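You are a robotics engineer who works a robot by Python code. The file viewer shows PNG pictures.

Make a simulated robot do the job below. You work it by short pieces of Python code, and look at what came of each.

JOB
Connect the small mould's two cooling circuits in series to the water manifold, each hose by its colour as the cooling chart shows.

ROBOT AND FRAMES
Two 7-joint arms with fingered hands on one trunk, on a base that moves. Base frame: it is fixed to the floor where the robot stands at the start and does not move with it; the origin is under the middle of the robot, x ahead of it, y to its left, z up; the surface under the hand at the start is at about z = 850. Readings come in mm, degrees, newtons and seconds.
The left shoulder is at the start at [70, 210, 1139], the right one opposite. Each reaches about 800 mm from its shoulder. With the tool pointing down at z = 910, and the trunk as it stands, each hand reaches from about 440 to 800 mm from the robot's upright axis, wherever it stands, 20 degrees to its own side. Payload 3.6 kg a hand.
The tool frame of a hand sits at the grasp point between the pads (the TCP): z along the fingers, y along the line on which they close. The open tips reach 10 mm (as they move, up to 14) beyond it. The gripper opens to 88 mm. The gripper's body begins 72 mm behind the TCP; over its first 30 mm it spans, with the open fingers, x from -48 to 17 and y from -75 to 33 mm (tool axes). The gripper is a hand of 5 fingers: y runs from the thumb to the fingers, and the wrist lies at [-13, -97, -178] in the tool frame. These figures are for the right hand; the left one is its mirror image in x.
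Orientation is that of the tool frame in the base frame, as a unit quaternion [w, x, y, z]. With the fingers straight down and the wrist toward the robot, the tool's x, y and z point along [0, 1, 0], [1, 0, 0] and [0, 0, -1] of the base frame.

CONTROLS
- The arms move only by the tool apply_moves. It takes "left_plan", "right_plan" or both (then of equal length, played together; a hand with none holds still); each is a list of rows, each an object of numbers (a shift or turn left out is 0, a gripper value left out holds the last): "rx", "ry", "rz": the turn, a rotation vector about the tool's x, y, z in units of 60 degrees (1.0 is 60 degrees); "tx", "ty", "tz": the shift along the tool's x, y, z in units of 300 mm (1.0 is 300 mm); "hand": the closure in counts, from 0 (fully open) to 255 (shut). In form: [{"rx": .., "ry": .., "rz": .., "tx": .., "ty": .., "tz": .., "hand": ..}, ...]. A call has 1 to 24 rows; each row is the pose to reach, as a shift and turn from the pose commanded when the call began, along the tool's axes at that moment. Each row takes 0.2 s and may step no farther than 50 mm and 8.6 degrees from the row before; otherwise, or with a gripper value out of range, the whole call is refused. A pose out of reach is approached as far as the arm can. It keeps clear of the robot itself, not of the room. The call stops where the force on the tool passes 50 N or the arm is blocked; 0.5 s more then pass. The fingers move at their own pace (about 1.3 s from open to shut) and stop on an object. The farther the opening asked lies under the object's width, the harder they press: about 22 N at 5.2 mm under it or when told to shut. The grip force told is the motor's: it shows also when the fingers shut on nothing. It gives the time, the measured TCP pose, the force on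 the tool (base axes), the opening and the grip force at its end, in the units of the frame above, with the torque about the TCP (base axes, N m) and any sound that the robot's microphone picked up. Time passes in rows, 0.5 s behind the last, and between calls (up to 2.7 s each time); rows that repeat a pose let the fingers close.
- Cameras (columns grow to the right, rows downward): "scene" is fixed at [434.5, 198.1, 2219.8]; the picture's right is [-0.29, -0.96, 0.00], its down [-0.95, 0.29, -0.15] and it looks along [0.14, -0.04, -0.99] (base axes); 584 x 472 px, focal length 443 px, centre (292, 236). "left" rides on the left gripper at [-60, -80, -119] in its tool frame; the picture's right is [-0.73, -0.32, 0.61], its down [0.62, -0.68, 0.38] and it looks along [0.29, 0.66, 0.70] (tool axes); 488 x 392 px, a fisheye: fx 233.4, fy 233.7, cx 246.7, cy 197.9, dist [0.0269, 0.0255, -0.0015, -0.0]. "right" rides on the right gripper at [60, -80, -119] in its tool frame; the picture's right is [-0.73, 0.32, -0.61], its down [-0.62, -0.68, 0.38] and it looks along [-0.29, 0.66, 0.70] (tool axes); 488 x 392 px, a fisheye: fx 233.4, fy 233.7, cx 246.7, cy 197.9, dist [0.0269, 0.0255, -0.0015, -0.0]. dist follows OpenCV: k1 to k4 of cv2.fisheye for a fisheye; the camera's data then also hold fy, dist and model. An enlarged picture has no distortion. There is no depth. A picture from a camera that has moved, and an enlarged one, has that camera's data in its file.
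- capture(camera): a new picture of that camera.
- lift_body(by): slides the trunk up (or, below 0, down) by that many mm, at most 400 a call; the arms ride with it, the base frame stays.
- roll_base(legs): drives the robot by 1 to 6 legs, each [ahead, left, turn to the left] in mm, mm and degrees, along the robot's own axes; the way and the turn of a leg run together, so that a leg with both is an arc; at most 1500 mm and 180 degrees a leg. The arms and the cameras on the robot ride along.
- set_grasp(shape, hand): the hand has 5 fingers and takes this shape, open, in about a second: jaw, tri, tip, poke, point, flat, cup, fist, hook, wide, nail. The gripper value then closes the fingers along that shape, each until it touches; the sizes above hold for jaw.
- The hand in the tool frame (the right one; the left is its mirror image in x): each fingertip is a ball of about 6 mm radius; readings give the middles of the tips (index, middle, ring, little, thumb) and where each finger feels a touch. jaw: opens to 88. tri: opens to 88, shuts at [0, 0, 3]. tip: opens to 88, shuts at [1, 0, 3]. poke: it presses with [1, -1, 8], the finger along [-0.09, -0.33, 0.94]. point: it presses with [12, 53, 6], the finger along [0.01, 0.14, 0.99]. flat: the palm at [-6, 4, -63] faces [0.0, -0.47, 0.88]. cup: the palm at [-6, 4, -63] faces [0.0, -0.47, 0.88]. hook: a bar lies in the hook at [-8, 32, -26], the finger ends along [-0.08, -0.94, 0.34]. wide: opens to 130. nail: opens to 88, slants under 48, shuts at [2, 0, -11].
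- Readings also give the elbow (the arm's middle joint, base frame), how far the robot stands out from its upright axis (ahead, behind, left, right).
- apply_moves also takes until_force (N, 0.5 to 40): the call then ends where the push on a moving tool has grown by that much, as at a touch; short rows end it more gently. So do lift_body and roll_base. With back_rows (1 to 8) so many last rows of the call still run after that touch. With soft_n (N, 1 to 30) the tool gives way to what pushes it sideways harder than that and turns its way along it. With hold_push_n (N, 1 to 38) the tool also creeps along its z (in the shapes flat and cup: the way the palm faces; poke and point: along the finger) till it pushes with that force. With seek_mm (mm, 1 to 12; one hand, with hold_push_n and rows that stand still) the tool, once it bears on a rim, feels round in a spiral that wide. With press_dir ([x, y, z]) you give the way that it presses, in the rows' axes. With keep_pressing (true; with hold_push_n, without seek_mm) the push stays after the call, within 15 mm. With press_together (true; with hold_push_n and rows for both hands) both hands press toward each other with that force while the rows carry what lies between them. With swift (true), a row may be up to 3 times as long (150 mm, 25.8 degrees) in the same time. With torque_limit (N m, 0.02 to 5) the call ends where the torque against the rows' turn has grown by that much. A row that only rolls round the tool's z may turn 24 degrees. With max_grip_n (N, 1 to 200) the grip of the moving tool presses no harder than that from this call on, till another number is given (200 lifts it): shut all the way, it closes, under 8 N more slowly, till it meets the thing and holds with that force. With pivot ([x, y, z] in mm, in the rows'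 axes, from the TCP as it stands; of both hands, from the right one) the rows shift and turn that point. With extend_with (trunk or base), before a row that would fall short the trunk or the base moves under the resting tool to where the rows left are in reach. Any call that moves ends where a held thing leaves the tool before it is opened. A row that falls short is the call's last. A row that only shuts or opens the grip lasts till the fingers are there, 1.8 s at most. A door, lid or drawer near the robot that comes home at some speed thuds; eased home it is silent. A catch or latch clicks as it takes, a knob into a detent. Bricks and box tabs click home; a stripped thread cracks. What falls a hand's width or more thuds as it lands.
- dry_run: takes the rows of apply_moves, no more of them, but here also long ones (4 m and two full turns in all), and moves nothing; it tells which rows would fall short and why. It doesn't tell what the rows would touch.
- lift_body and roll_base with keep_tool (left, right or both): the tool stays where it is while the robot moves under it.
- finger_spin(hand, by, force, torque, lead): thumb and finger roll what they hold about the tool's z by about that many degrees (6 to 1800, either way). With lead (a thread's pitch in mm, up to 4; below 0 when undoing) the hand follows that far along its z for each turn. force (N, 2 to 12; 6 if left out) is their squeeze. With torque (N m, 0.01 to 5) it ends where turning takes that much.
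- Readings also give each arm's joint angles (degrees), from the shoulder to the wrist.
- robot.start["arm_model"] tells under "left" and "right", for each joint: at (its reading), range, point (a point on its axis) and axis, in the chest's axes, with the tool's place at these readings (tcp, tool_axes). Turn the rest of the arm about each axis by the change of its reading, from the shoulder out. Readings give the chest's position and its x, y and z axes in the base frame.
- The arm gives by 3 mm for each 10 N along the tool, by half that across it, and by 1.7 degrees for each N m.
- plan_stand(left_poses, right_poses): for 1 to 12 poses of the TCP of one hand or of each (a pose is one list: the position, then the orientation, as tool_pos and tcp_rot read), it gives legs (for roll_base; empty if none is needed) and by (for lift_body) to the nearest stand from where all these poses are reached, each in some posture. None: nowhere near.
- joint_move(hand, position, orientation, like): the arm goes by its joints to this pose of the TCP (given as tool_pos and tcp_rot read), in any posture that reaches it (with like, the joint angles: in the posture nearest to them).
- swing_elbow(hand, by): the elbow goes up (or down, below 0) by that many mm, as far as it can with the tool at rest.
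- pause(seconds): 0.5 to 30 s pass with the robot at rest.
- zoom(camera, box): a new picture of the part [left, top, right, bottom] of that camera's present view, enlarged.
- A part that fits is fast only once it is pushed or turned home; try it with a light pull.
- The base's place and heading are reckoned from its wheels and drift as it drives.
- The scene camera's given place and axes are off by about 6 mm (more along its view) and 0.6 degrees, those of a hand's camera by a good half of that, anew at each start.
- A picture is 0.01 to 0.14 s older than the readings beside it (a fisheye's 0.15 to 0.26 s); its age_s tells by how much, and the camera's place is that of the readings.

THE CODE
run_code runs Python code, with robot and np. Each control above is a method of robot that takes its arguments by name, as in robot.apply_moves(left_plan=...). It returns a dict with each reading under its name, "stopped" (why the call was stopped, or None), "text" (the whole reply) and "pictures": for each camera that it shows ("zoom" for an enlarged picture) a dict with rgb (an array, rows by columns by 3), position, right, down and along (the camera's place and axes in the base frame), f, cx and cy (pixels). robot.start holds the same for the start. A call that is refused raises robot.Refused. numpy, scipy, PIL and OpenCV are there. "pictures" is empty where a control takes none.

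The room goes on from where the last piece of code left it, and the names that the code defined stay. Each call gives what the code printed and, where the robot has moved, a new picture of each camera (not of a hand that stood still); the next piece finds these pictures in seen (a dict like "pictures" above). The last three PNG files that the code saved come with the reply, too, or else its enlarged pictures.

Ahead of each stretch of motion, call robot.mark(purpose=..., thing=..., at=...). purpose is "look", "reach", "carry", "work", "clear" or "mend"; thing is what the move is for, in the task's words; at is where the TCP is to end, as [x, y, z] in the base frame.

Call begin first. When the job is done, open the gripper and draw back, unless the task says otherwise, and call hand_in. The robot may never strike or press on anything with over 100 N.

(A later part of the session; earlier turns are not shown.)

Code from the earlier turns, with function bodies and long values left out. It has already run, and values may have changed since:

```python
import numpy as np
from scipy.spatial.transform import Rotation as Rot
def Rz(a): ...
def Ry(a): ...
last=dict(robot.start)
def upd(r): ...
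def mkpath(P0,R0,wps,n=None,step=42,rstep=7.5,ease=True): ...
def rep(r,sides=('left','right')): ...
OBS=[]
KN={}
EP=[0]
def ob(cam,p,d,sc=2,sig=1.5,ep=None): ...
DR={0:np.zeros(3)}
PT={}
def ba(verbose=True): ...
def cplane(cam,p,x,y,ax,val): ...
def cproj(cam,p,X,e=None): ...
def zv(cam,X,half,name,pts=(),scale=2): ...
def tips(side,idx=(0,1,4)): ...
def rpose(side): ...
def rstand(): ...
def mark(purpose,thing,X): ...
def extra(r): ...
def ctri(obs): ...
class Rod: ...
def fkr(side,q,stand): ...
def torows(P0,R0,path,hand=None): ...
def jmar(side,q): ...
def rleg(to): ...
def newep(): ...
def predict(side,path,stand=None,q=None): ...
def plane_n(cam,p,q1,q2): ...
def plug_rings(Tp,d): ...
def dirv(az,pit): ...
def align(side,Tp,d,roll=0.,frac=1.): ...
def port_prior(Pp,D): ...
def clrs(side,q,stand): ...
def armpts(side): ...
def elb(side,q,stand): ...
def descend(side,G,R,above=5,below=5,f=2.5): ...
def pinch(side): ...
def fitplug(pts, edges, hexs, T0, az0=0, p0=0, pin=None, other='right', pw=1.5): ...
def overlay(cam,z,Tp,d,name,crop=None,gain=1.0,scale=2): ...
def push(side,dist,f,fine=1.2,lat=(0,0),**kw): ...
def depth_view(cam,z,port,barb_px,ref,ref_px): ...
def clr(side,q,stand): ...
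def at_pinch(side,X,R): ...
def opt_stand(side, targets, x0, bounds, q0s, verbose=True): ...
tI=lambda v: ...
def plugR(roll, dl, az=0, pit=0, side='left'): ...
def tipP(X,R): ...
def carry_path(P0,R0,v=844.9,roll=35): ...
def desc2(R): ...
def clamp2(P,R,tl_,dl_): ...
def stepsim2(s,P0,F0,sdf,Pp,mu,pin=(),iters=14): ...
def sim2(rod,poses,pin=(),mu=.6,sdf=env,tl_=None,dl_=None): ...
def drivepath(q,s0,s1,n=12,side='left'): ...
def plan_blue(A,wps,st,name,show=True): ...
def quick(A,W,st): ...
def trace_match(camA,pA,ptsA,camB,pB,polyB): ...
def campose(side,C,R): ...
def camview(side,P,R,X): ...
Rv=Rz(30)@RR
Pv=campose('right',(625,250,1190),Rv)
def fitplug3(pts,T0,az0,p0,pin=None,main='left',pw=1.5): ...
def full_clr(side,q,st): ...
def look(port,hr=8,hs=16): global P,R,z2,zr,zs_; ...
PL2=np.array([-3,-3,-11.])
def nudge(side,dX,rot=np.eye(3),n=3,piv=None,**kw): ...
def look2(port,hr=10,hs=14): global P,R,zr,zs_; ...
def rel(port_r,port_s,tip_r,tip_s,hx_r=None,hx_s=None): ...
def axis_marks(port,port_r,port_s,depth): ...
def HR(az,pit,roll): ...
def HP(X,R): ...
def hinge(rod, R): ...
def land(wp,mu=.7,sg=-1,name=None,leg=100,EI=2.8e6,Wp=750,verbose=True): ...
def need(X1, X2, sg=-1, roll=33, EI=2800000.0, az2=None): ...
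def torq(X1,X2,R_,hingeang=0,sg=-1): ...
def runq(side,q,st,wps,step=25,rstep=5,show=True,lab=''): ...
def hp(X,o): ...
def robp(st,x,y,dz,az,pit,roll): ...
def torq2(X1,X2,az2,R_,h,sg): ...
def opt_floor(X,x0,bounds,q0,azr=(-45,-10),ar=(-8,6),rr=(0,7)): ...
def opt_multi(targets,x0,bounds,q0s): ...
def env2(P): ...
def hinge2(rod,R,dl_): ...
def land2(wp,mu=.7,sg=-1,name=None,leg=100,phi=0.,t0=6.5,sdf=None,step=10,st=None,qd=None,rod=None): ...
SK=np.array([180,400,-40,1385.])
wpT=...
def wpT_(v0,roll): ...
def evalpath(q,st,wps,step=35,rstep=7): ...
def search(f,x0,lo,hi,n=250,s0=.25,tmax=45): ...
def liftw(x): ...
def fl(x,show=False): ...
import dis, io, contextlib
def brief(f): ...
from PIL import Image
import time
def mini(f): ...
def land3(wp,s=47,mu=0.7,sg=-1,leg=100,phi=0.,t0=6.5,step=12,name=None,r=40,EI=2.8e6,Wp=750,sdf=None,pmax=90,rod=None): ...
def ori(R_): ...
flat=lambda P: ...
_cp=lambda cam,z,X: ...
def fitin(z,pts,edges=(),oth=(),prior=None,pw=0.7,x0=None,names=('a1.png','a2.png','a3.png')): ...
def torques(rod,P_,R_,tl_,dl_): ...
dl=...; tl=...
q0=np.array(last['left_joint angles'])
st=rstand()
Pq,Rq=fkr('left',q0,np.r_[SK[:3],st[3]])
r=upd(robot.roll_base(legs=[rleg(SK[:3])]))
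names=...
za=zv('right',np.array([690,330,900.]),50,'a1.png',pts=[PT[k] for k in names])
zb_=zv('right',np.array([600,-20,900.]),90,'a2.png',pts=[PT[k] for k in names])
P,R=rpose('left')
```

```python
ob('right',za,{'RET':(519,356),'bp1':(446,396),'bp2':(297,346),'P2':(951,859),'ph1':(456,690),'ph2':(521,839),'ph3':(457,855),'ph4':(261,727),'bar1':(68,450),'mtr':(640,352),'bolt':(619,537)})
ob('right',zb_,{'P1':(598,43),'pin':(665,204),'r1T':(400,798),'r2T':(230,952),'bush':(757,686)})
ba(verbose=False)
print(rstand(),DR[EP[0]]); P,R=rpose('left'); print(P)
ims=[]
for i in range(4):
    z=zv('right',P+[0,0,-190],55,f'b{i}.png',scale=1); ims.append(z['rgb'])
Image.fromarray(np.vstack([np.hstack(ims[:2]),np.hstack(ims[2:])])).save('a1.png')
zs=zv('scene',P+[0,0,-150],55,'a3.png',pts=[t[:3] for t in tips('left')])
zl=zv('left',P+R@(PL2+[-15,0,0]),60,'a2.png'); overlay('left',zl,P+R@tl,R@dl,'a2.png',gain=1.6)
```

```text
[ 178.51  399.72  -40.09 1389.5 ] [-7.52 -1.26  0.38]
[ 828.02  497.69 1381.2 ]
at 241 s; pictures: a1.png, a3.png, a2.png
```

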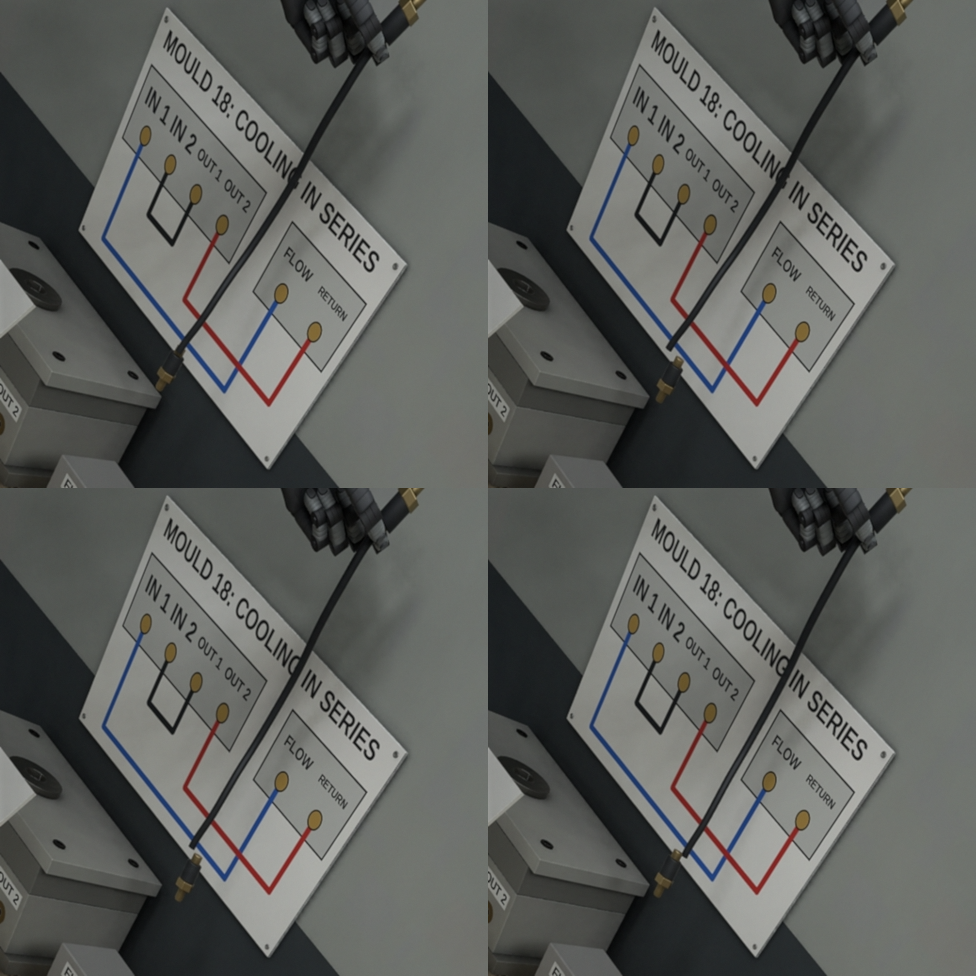

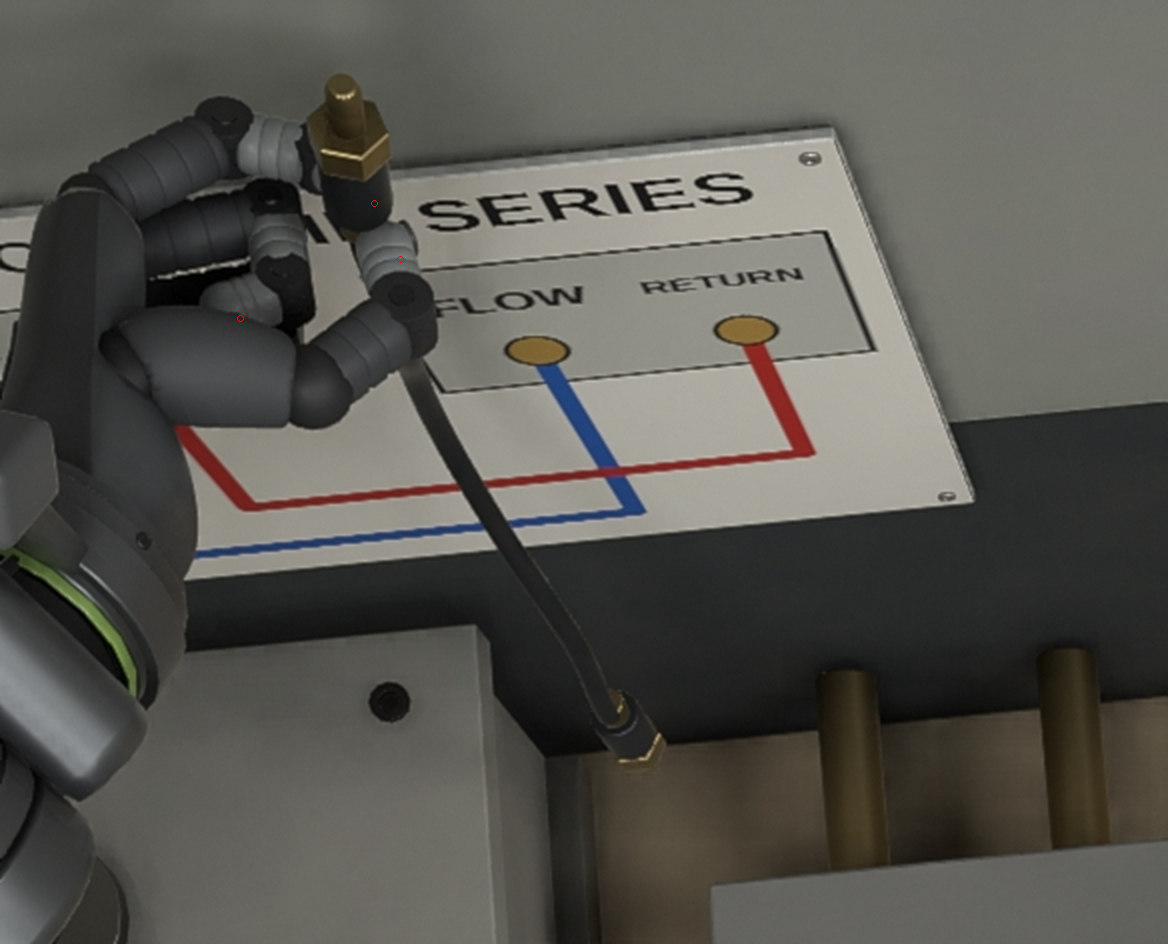

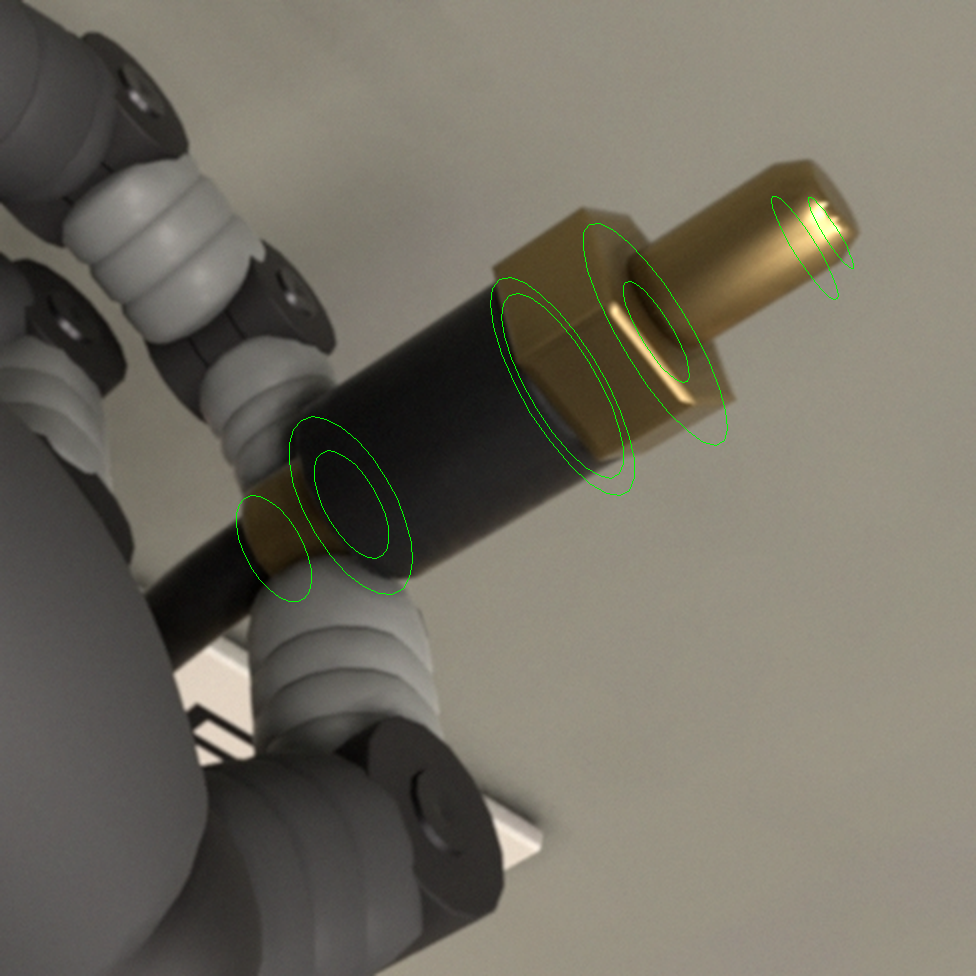

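```python
tl,dl=fitin(zl,[(0,833,196),(14,668,297)],edges=[(6,4.1,730,190),(6,4.1,790,292),(30,7.5,420,332),(30,7.5,500,524),(46,4.5,270,478)],oth=[('scene',zs,[(0,343,82),(14,348,128),(42,361,207)])],prior=(-3.5,-2.8,-12.5),names=('a1.png','a2.png'))
# hanging end: mean of right views x scene
zR=z
X,e=ctri([('right',zR,177,386),('scene',zs,637/2,745/2)]); print('hanging hex',X,e,'pinch',P+R@PL2)
print(ori(R))
```

```text
s47 [ -6.7  -1.2 -12.9] yaw(+y) -8.1 nose-up 2.7 tip [-53.2  -7.9 -15.1] cost 5.1 room az/pit [-50.4  73.2]
hanging hex [ 822.62  625.69 1165.72] [80.22 80.22] pinch [ 821.85  504.93 1388.15]
(np.float64(-30.711829107886608), np.float64(67.64313383405401), np.float64(30.916229761752316))
at 241 s; pictures: a1.png, a2.png
```

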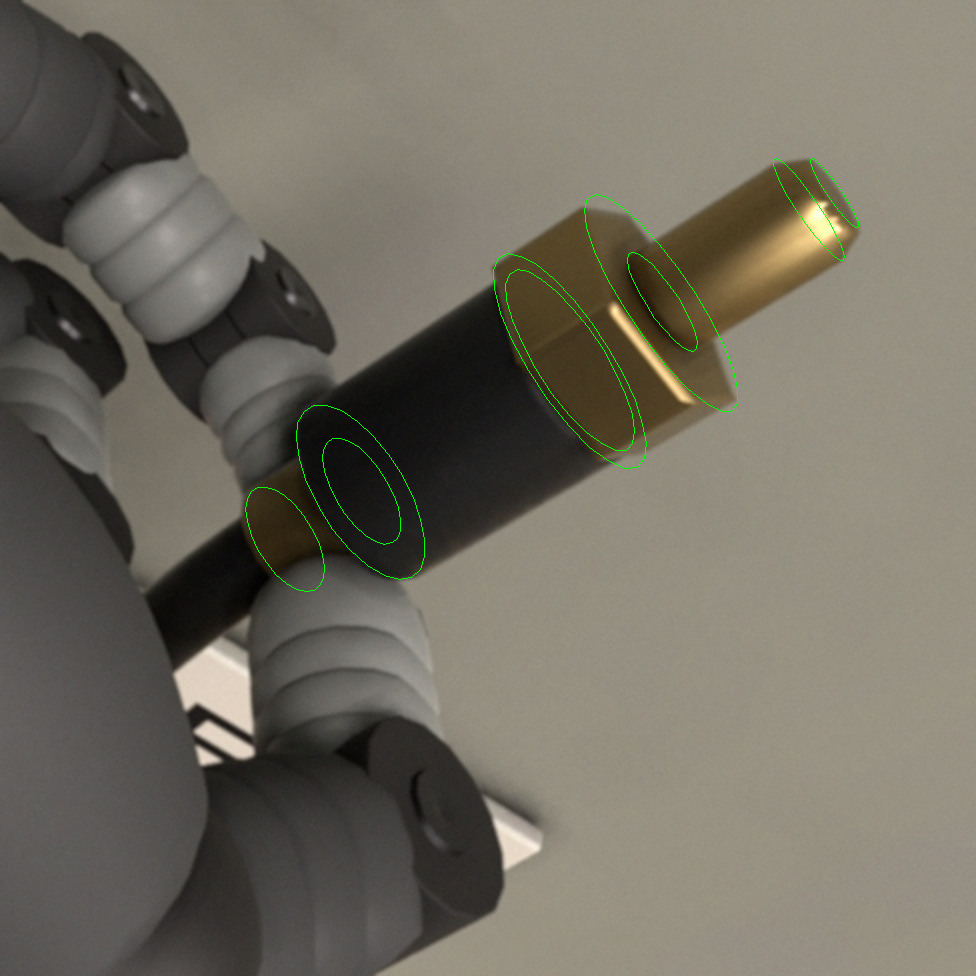

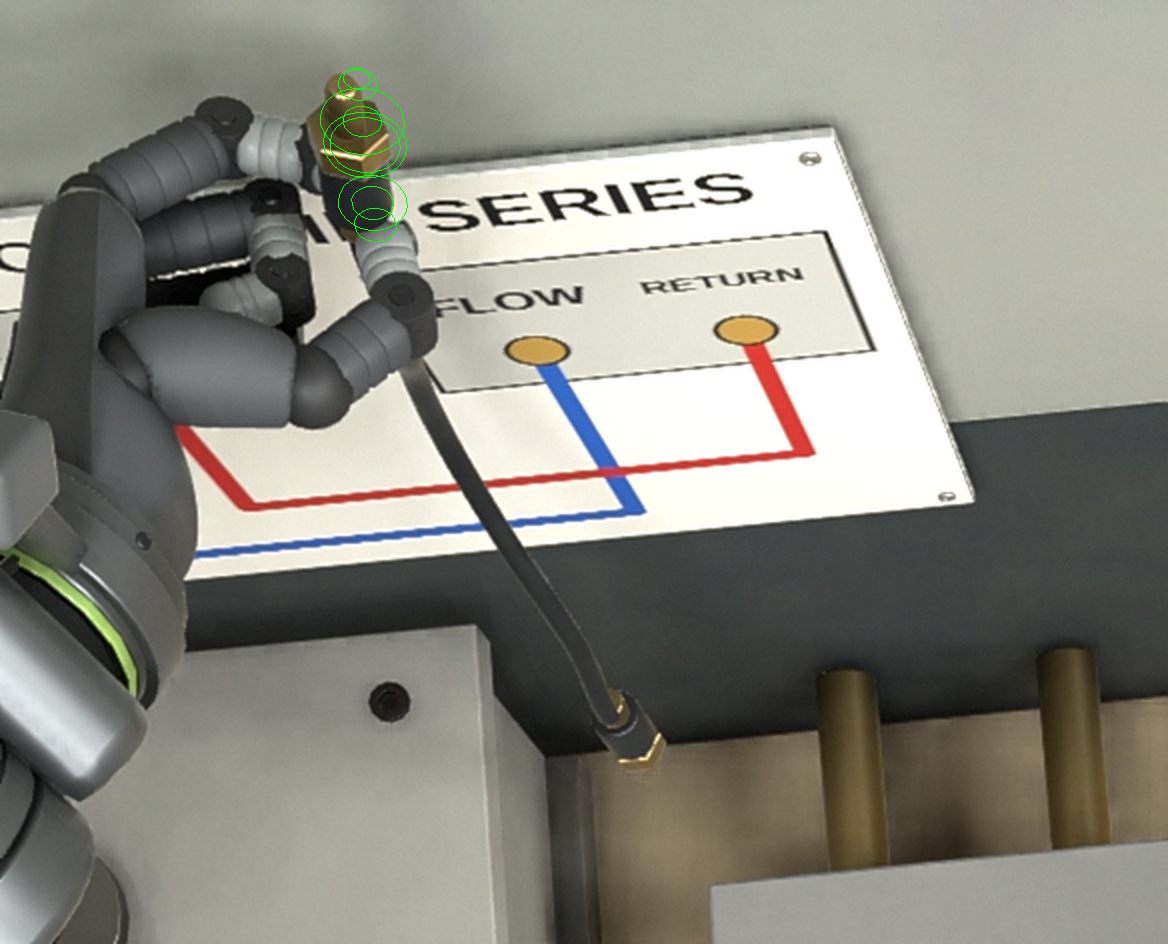

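```python
for zz in (1040,1060,1080):
    X=cplane('scene',zs,637/2,750/2,2,zz); print(X, cproj('right',zR,X)[0], zR['rgb'].shape)
rod=Rod(100,40,-1,2.8e6,750,1.2); rod.solve(*clamp2(P,R,tl,dl)); Pm=rod.kin(rod.x,*clamp2(P,R,tl,dl))[0]; print(Pm[-2:].round())
from PIL import ImageDraw
def drawc(cam,z,curves,name,gain=1.3):
    im=Image.fromarray(np.clip(z['rgb'].astype(float)*gain,0,255).astype(np.uint8)); im=im.resize((im.width*2,im.height*2),Image.LANCZOS); dr=ImageDraw.Draw(im)
    for c in curves: dr.line([tuple(cproj(cam,z,X)[0]*2) for X in c],fill='lime')
    im.save(name)
drawc('scene',zs,[Pm],'a1.png'); drawc('right',zR,[Pm],'a2.png')
q0=np.array(last['left_joint angles']); st=rstand()
WT=[hp(*w) for w in wpT[:-1]]
qs=runq('left',q0,st,WT)
for q in qs[::2]:
    Pq,Rq=fkr('left',q,st); print((Pq+Rq@PL2).round(),q.round(),round(jmar('left',q)),full_clr('left',q,st),clrs('left',q,st)['wall'])
```

```text
[ 819.11  530.59 1040.  ] [161.76 395.53] (488, 488, 3)
[ 811.78  526.32 1060.  ] [167.19 380.99] (488, 488, 3)
[ 804.45  522.05 1080.  ] [172.89 365.73] (488, 488, 3)
[[ 803.  511. 1082.]
 [ 796.  506. 1032.]]
 jm 9 card 4 mould 14 wall 16 err 0.0 q [  56.   87. -138.   69.  154.  -28.   67.]
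[ 827.  533. 1389.] [ 70. 122. -67. 126.  54. -33. 140.] 18 (277, 341, 18) (24, 4)
[ 837.  580. 1389.] [ 71. 125. -68. 124.  52. -36. 141.] 20 (279, 343, 18) (19, 4)
[ 846.  617. 1389.] [ 71. 126. -68. 123.  48. -41. 144.] 21 (280, 345, 18) (17, 4)
[ 851.  645. 1389.] [ 71. 126. -68. 122.  44. -48. 148.] 21 (280, 347, 18) (17, 3)
[ 855.  662. 1389.] [ 70. 125. -68. 122.  39. -56. 152.] 20 (279, 349, 18) (16, 3)
[ 856.  668. 1387.] [ 69. 122. -67. 123.  36. -65. 156.] 16 (277, 348, 17) (18, 3)
[ 856.  672. 1345.] [ 69. 123. -74. 123.  31. -60. 161.] 11 (241, 307, 17) (18, 3)
[ 847.  685. 1310.] [ 68. 126. -79. 122.  34. -52. 158.] 14 (222, 274, 18) (26, 3)
[ 837.  700. 1276.] [ 66. 127. -82. 120.  40. -45. 154.] 18 (208, 241, 18) (35, 3)
[ 825.  714. 1242.] [ 62. 128. -84. 116.  49. -39. 147.] 19 (189, 208, 18) (47, 3)
[ 813.  727. 1208.] [ 57. 127. -86. 112.  60. -34. 138.] 20 (165, 176, 18) (57, 4)
[ 801.  739. 1176.] [ 52. 126. -87. 108.  74. -31. 128.] 21 (143, 146, 18) (70, 4)
[ 789.  750. 1144.] [ 50. 123. -90. 103.  88. -32. 116.] 24 (122, 117, 18) (83, 9)
[ 774.  759. 1113.] [ 51. 120. -94.  97.  99. -35. 106.] 27 (104, 88, 18) (81, 25)
[ 754.  766. 1082.] [ 53. 117. -98.  93. 105. -39. 100.] 30 (83, 60, 4) (81, 25)
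[ 729.  772. 1052.] [  53.  113. -103.   90.  111.  -42.   95.] 34 (63, 29, 4) (87, 25)
[ 695.  774. 1028.] [  53.  112. -108.   90.  114.  -43.   93.] 35 (36, 30, 9) (108, 25)
[682. 774. 998.] [  54.  108. -114.   86.  118.  -41.   90.] 33 (31, 35, 8) (113, 25)
[681. 774. 957.] [  56.  101. -123.   80.  125.  -36.   85.] 24 (19, 31, 10) (113, 25)
[681. 774. 918.] [  58.   92. -133.   73.  141.  -30.   75.] 14 (9, 25, 7) (113, 25)
at 241 s; pictures: a1.png, a2.png
```

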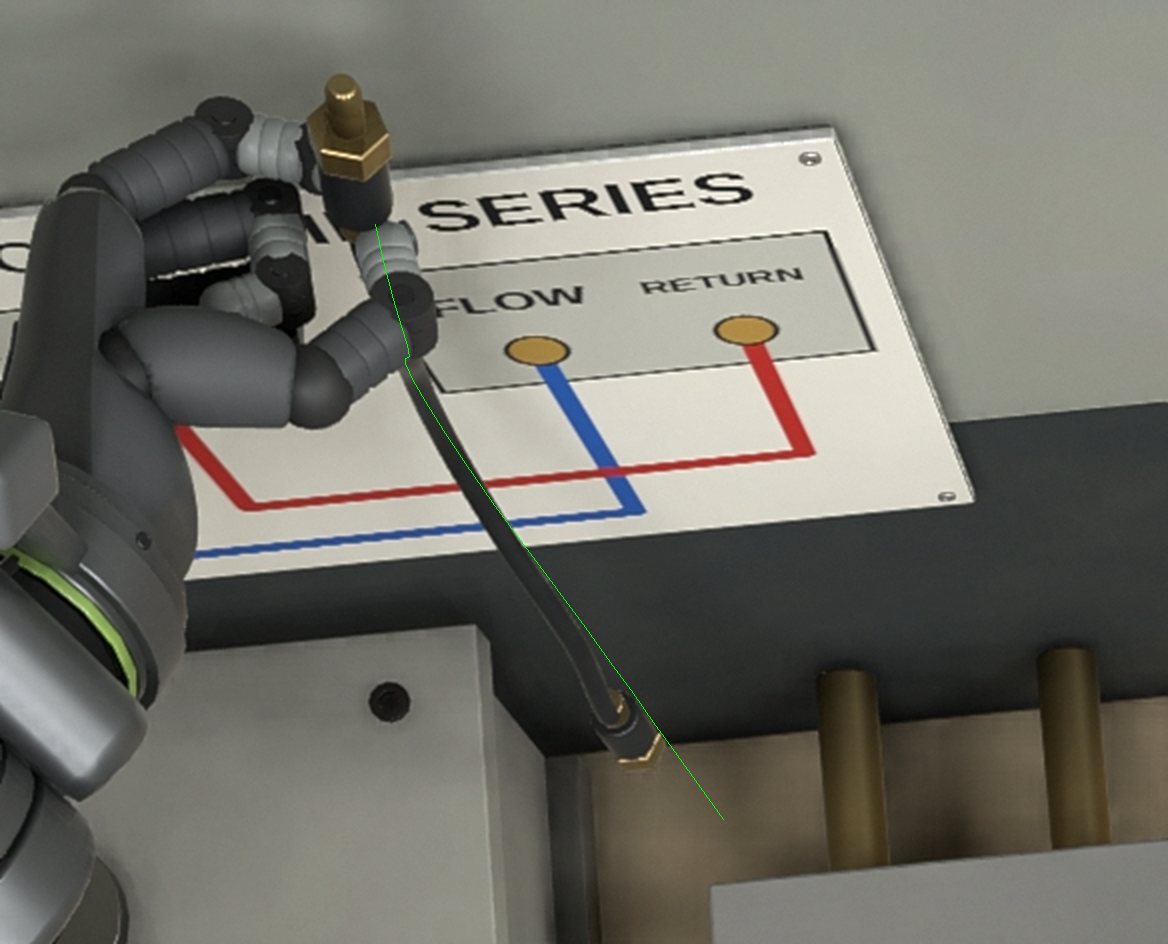

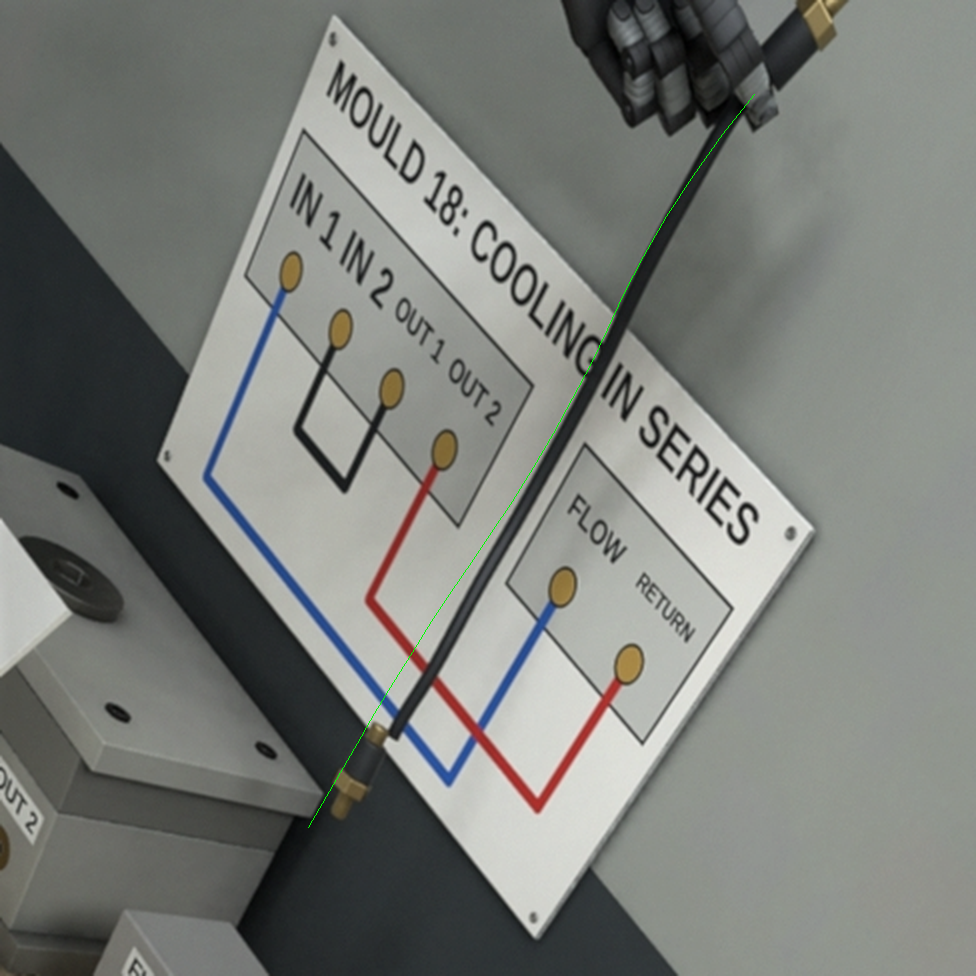

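```python
def srows(side,wps,n,hand=None):
    P0,R0=rpose(side)
    dense=[(P0,R0)]+mkpath(P0,R0,wps,n=200,ease=False)
    t=np.arange(1,n+1)/n
    ix=np.round(200*(t-np.sin(2*np.pi*t)/(2*np.pi)*0.8)).astype(int)
    if isinstance(hand,tuple): hand=np.linspace(hand[0],hand[1],n)
    return torows(P0,R0,[dense[i] for i in ix],hand)
def smooth2(wl,wr,n,hl=None,hr=None,run=True,**kw):
    rl=srows('left',wl,n,hl); rr=srows('right',wr,n,hr)
    t=robot.dry_run(left_plan=rl,right_plan=rr)['text']
    if not run or 'every row is in reach' not in t or 'short' in t:
        print([l for l in t.split('\n') if 'fingertips' not in l]); return
    r=upd(robot.apply_moves(left_plan=rl,right_plan=rr,**kw)); rep(r); print(' room',rpose('left')[0],rpose('right')[0],extra(r)); return r
print(Pv,Rv)
qr=runq('right',np.array(last['right_joint angles']),st,[(np.array([520,130,1200.]),Rv),(Pv,Rv)])
for q in qr[::3]: print(q.round(),elb('right',q,st).round())
smooth2([WT[0]],[(Pv,Rv)],20,run=False)
for k in ('IN2','OUT1'): print(camview('right',Pv,Rv,PT[k]))
print(camview('right',Pv,Rv,np.array([830,650,1010.])),camview('right',Pv,Rv,np.array([840,680,1300.])))
```

```text
[ 704.86  331.97 1084.81] [[-0.94  0.34 -0.03]
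 [ 0.32  0.92  0.23]
 [ 0.11  0.21 -0.97]]
 jm 6 card 142 mould 262 wall 148 err 26.8 q [ 70. -17. -88.  42. 121. -56. -67.]
[ 107.   76. -106.  120.  130.  -51.  -43.] [ -14.  -90. 1413.]
[ 102.   60. -105.  114.  134.  -49.  -50.] [  68. -109. 1421.]
[  97.   44. -103.  104.  138.  -52.  -58.] [ 154. -105. 1413.]
[  92.   29. -101.   91.  140.  -57.  -65.] [ 234.  -79. 1397.]
[  89.   17. -101.   82.  139.  -54.  -64.] [ 287.  -45. 1381.]
[  86.    4. -101.   69.  138.  -53.  -65.] [ 334.    4. 1361.]
[  80.  -11. -101.   49.  139.  -55.  -69.] [ 373.   73. 1335.]
[ 70. -17. -88.  42. 121. -56. -67.] [ 377.  114. 1294.]
['right hand would fall short: row 18, 19, 20 (row 18: joint 2 at its end (1 is at the shoulder); short by 10.0 mm and 1.0 degrees; no clear posture reaches the last pose from here; it does with the base 100.0 mm ahead and 0.0 to the left; it does with the tool turned by [-15.0, -25.0, -6.0] degrees about the base axes; with extend_with the robot looks for a place from which the rows are in reach)']
[198. 127.]
[195. 142.]
[261. 140.] [359.  30.]
at 244 s; pictures: scene
```

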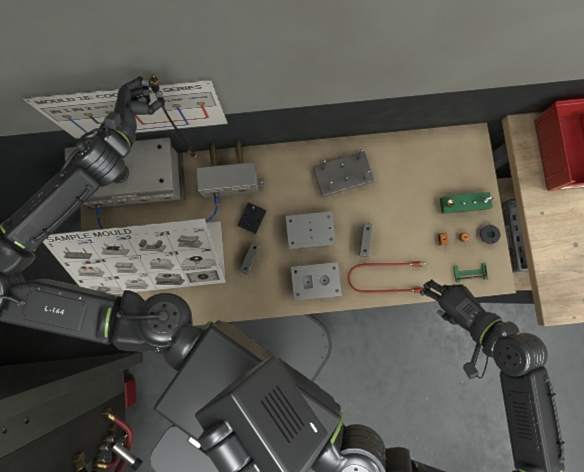

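```python
qR=np.array(last['right_joint angles']); PR0,RR0=rpose('right')
for C in [(620,170,1200),(620,120,1200),(640,150,1220),(620,200,1220)]:
    for dz in (0,-15,-30):
        Rc=Rz(dz)@Rv; Pc=campose('right',C,Rc)
        with contextlib.redirect_stdout(io.StringIO()) as f:
            qr=runq('right',qR,st,[(Pc,Rc)])
        print(C,dz,Pc.round(),f.getvalue().strip(),camview('right',Pc,Rc,PT['IN2']),camview('right',Pc,Rc,np.array([830,650,1010.])))
```

```text
(620, 170, 1200) 0 [ 700.  252. 1095.] jm 10 card 207 mould 328 wall 145 err 17.7 q [ 72. -13. -85.  36. 122. -64. -73.] [200. 117.] [255. 125.]
(620, 170, 1200) -15 [ 718.  229. 1095.] jm 4 card 248 mould 348 wall 106 err 0.1 q [ 75. -19. -94.  22. 134. -58. -72.] [150.  91.] [208.  91.]
(620, 170, 1200) -30 [ 730.  201. 1095.] jm 14 card 286 mould 379 wall 95 err 0.0 q [ 76.  -9. -97.  40. 127. -41. -51.] [94. 71.] [154.  63.]
(620, 120, 1200) 0 [ 700.  202. 1095.] jm 9 card 258 mould 378 wall 146 err 18.5 q [ 74. -14. -89.  25. 131. -70. -83.] [201. 109.] [253. 116.]
(620, 120, 1200) -15 [ 718.  179. 1095.] jm 6 card 290 mould 394 wall 126 err 5.7 q [ 75. -17. -91.  18. 133. -63. -76.] [150.  83.] [204.  82.]
(620, 120, 1200) -30 [ 730.  151. 1095.] jm 14 card 330 mould 426 wall 117 err 0.0 q [ 76.  -9. -95.  30. 132. -48. -61.] [93. 63.] [150.  54.]
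(640, 150, 1220) 0 [ 720.  232. 1115.] jm 4 card 238 mould 359 wall 134 err 27.2 q [ 72. -19. -69.  22. 110. -74. -78.] [192. 116.] [243. 123.]
(640, 150, 1220) -15 [ 738.  209. 1115.] jm 8 card 281 mould 388 wall 116 err 75.6 q [ 75. -15. -78.  18. 115. -67. -72.] [141.  91.] [195.  91.]
(640, 150, 1220) -30 [ 750.  181. 1115.] jm 4 card 315 mould 405 wall 76 err 0.2 q [ 77. -19. -93.  18. 132. -52. -62.] [85. 73.] [141.  65.]
(620, 200, 1220) 0 [ 700.  282. 1115.] jm 0 card 196 mould 323 wall 144 err 23.2 q [  82.  -23. -116.   23.  159.  -62.  -80.] [196. 127.] [252. 138.]
(620, 200, 1220) -15 [ 718.  259. 1115.] jm 6 card 226 mould 328 wall 124 err 0.0 q [ 77. -17. -95.  33. 131. -53. -63.] [147. 102.] [205. 105.]
(620, 200, 1220) -30 [ 730.  231. 1115.] jm 14 card 262 mould 359 wall 95 err 0.0 q [ 79.  -9. -98.  47. 124. -38. -43.] [93. 84.] [154.  77.]
at 244 s; pictures: none, as the robot has not moved
```

```python
rng=np.random.default_rng(0); res=[]
t=time.time()
while time.time()-t<25:
    C=np.array([rng.uniform(600,660),rng.uniform(170,290),rng.uniform(1150,1240)])
    rv=np.array([rng.uniform(-25,25),rng.uniform(-40,10),rng.uniform(-30,10)])
    Rc=Rot.from_rotvec(np.radians(rv)).as_matrix()@Rv; Pc=campose('right',C,Rc)
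    v1=camview('right',Pc,Rc,PT['IN2']); v2=camview('right',Pc,Rc,np.array([830,650,1010.])); v3=camview('right',Pc,Rc,np.array([680,634,899.]))
    if any(np.hypot(v[0]-247,v[1]-198)>150 or (v[0]>205 and v[1]>140) for v in (v1,v2,v3)): continue
    path=mkpath(PR0,RR0,[(Pc,Rc)],step=50,rstep=8,ease=False)
    qs,_=predict('right',path,st,qR)
    err=np.linalg.norm(fkr('right',qs[-1],st)[0]-Pc)
    jm=min(jmar('right',q) for q in qs)
    if err<1: res.append((jm,C.round(),rv.round(),Pc.round(),qs[-1].round(),v1,v2))
res.sort(key=lambda x:-(min(x[0],18)+x[1][1]/15))
for x in res[:8]: print(x)
```

```text
(np.float64(14.523883921430985), array([ 601.,  223., 1240.]), array([  1.,  -1., -19.]), array([ 706.,  275., 1138.]), array([ 81.,  -8., -97.,  54., 126., -41., -47.]), array([132., 112.]), array([191., 116.]))
(np.float64(13.251113483051602), array([ 606.,  224., 1237.]), array([  5.,   7., -24.]), array([ 701.,  277., 1126.]), array([ 79., -10., -98.,  50., 130., -43., -42.]), array([127., 123.]), array([187., 116.]))
(np.float64(12.170588512302146), array([ 601.,  233., 1221.]), array([  9., -17.,  -5.]), array([ 713.,  320., 1157.]), array([ 74., -11., -88.,  52., 131., -43., -75.]), array([132., 149.]), array([189., 170.]))
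(np.float64(9.450970817096692), array([ 601.,  268., 1206.]), array([  5.,   2., -22.]), array([ 704.,  325., 1104.]), array([ 74., -14., -97.,  51., 124., -38., -45.]), array([130., 126.]), array([197., 125.]))
(np.float64(12.49205389937865), array([ 601.,  221., 1230.]), array([ -4., -15.,  -4.]), array([ 712.,  289., 1145.]), array([ 80., -11., -95.,  54., 124., -43., -67.]), array([163., 106.]), array([217., 130.]))
(np.float64(15.33735775797195), array([ 603.,  174., 1150.]), array([  6., -34.,   4.]), array([ 720.,  271., 1115.]), array([  66.,   -8.,  -82.,   47.,  133.,  -47., -108.]), array([151., 118.]), array([200., 152.]))
(np.float64(11.006934306439156), array([ 603.,  238., 1222.]), array([ 12.,   8., -21.]), array([ 697.,  310., 1121.]), array([ 74., -12., -94.,  47., 135., -45., -50.]), array([136., 156.]), array([197., 147.]))
(np.float64(12.599915840502765), array([ 601.,  214., 1157.]), array([  8., -26.,  -2.]), array([ 719.,  303., 1110.]), array([ 66., -10., -84.,  48., 130., -43., -94.]), array([140., 125.]), array([197., 152.]))
at 244 s; pictures: none, as the robot has not moved
```

```python
Rv2=Rot.from_rotvec(np.radians([1,-1,-19])).as_matrix()@Rv; Pv2=campose('right',(603,223,1238),Rv2)
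mark('carry','black hose to IN 2',WT[0][0])
r=smooth2([WT[0]],[(Pv2,Rv2)],23)
print(last['left_fingertips'],r.get('left_touch'))
P,R=rpose('left')
zR=zv('right',np.array([800,660,1080.]),50,'a1.png'); zs=zv('scene',np.array([800,660,1080.]),50,'a2.png')
```

```text
t 251.1 stopped None stand [ 187.7   406.03  -40.47 1393.  ]
left P [ 874.91  666.28 1380.5 ] F [ 0.27 -0.35 -1.  ] w 2.9 g 7.2 q [69.5, 122.6, -67.0, 123.9, 35.2, -65.3, 157.4]
right P [ 715.56  278.26 1135.5 ] F [-0.11  1.1   0.2 ] w 45.7 g 0.1 q [79.1, -9.0, -95.1, 53.5, 122.5, -42.4, -46.8]
 room [ 865.62  667.49 1380.5 ] [ 708.85  278.42 1135.5 ] ['left_touch: [[-3.9, 2.5, -12.4], -, -, -, [-2.7, -6.6, -12.9]]', "left joints allow a turn about the tool's z of: [90.0, -50.0]", "right joints allow a turn about the tool's z of: [20.0, -20.0]"]
[[-4.6, 4.6, -10.0], [7.0, -3.0, -49.0], [21.9, -4.0, -55.0], [30.5, -4.6, -59.4], [-2.2, -10.2, -11.9]] [[-3.9, 2.5, -12.4], None, None, None, [-2.7, -6.6, -12.9]]
at 253 s; pictures: scene, right, left, a1.png, a2.png
```

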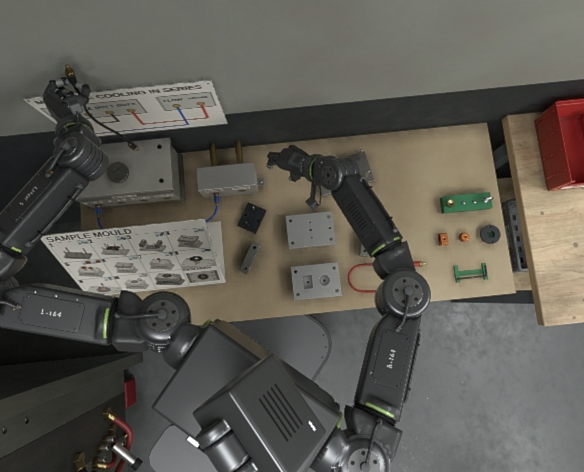

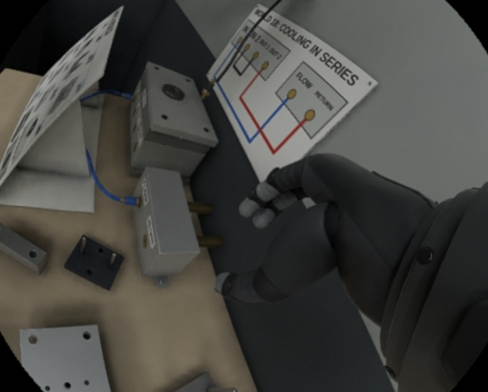

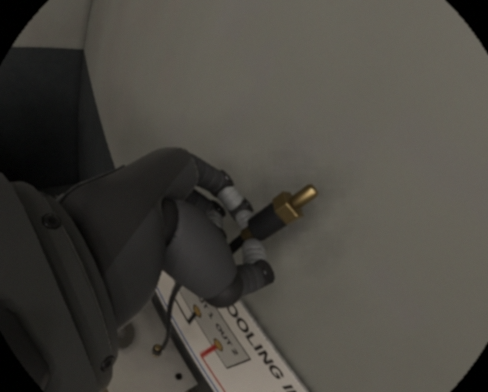

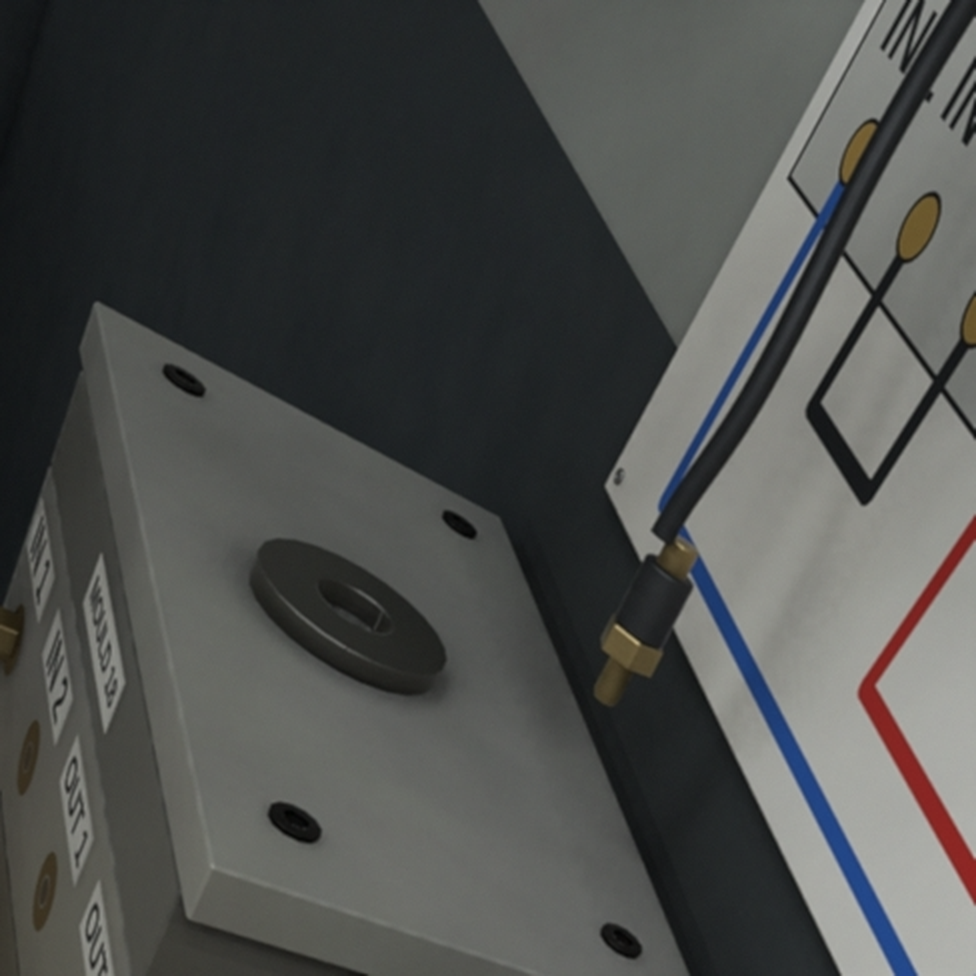

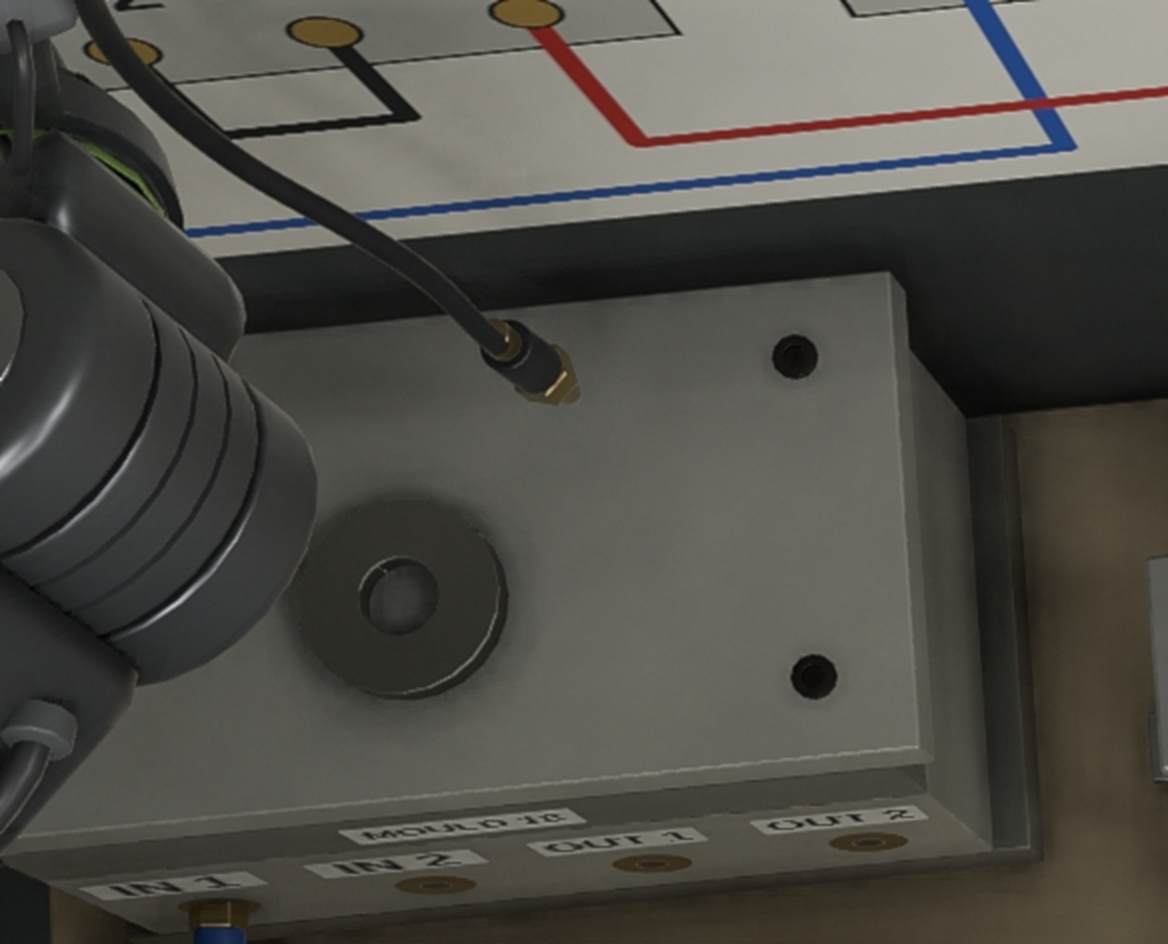

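```python
X,e=ctri([('right',zR,607/2,698/2),('scene',zs,572/2,398/2)]); print(X,e)
for zz in (1020,1035): print(cplane('scene',zs,572/2,398/2,2,zz),cplane('right',zR,607/2,698/2,2,zz))
rod=Rod(100,40,-1,2.8e6,750,1.2); rod.solve(*clamp2(P,R,tl,dl)); Pm=rod.kin(rod.x,*clamp2(P,R,tl,dl))[0]; print(Pm[-2:].round(),P+R@PL2)
drawc('scene',zs,[Pm],'a1.png'); drawc('right',zR,[Pm],'a2.png')
for k in ('IN2','OUT1','mo_r'): print(k,cproj('right',zR,PT[k])[0]*2,cproj('scene',zs,PT[k])[0]*2)
```

```text
[ 813.68  735.39 1092.49] [65.61 65.61]
[ 845.46  681.5  1020.  ] [ 877.15  739.11 1020.  ]
[ 839.72  676.45 1035.  ] [ 858.35  703.99 1035.  ]
[[ 837.  667. 1084.]
 [ 835.  659. 1035.]] [ 856.6   667.73 1388.09]
IN2 [ 34.04 762.74] [434.19 884.4 ]
OUT1 [ 50.18 896.2 ] [650.72 863.16]
mo_r [216.78 872.8 ] [920.04 747.19]
at 253 s; pictures: a1.png, a2.png
```

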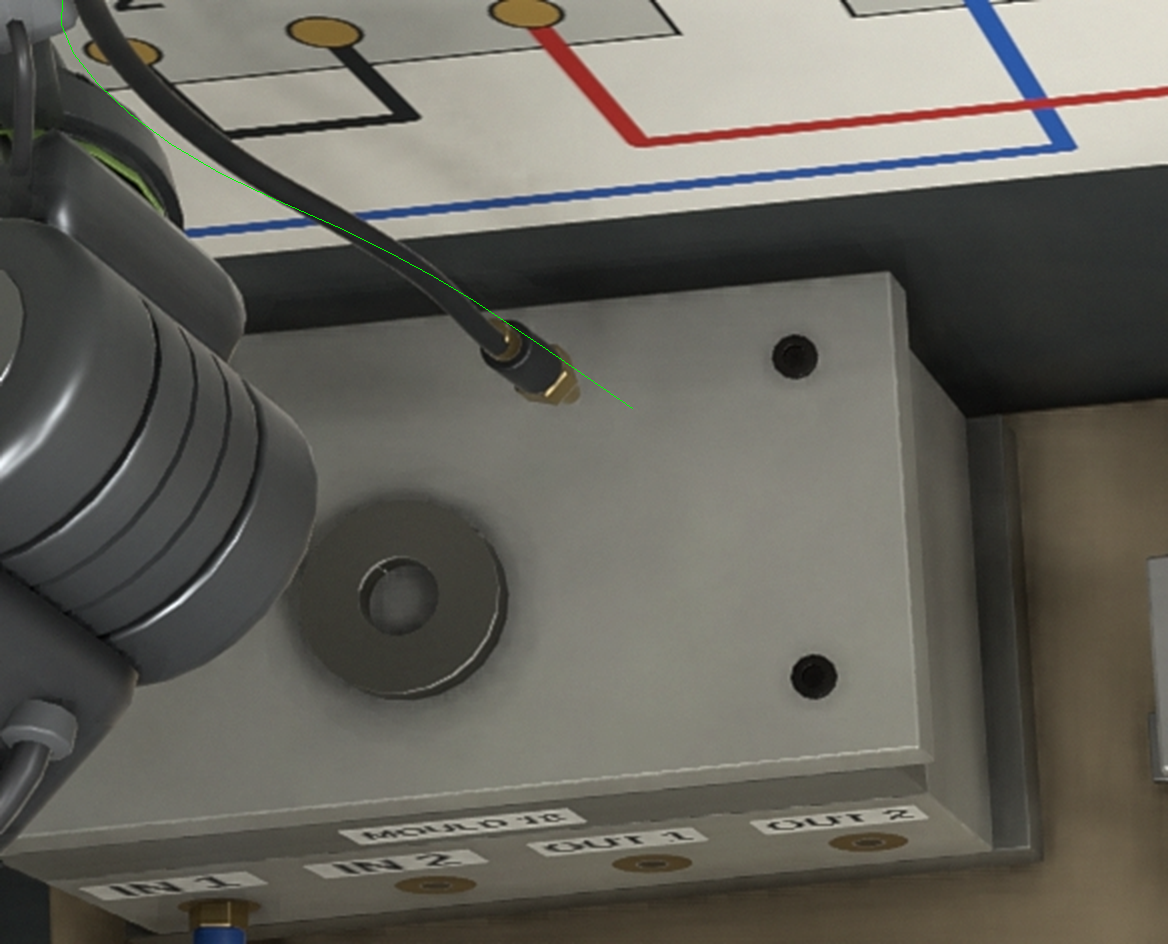

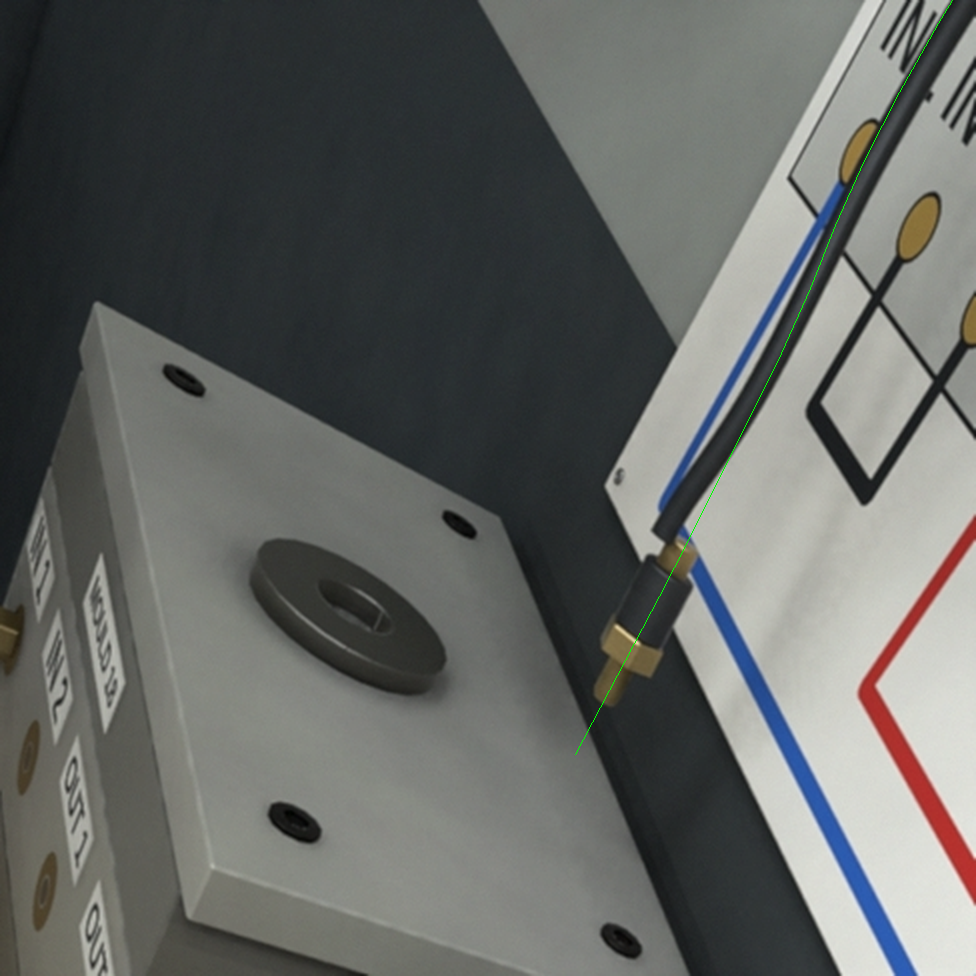

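```python
Xt,e=ctri([('right',zR,607,698),('scene',zs,572,398)]); print(Xt,e)
Xb,e=ctri([('right',zR,682,547),('scene',zs,502,337)]); print(Xb,e)
ob('right',zR,{'IN2':(28,758),'OUT1':(45,892),'mo_r':(211,868)}); ba(verbose=False); print(DR[EP[0]]); P,R=rpose('left')
cs=[]
for leg_,EI_ in ((100,2.8e6),(92,2.8e6),(88,1.8e6),(85,1.0e6)):
    rod=Rod(leg_,40,-1,EI_,750,1.2); rod.solve(*clamp2(P,R,tl,dl)); Pm=rod.kin(rod.x,*clamp2(P,R,tl,dl))[0]; print(leg_,EI_,Pm[-2:].round()); cs.append(Pm)
drawc('scene',zs,cs[1:],'a1.png'); drawc('right',zR,cs[1:],'a2.png')
```

```text
[ 837.27  670.78 1049.05] [2.99 2.99]
[ 837.28  673.82 1096.66] [1.42 1.42]
[-7.12 -0.77  0.21]
100 2800000.0 [[ 838.  667. 1084.]
 [ 836.  658. 1035.]]
92 2800000.0 [[ 838.  666. 1100.]
 [ 835.  656. 1051.]]
88 1800000.0 [[ 843.  670. 1100.]
 [ 841.  664. 1051.]]
85 1000000.0 [[ 848.  671. 1100.]
 [ 847.  669. 1050.]]
at 253 s; pictures: a1.png, a2.png
```

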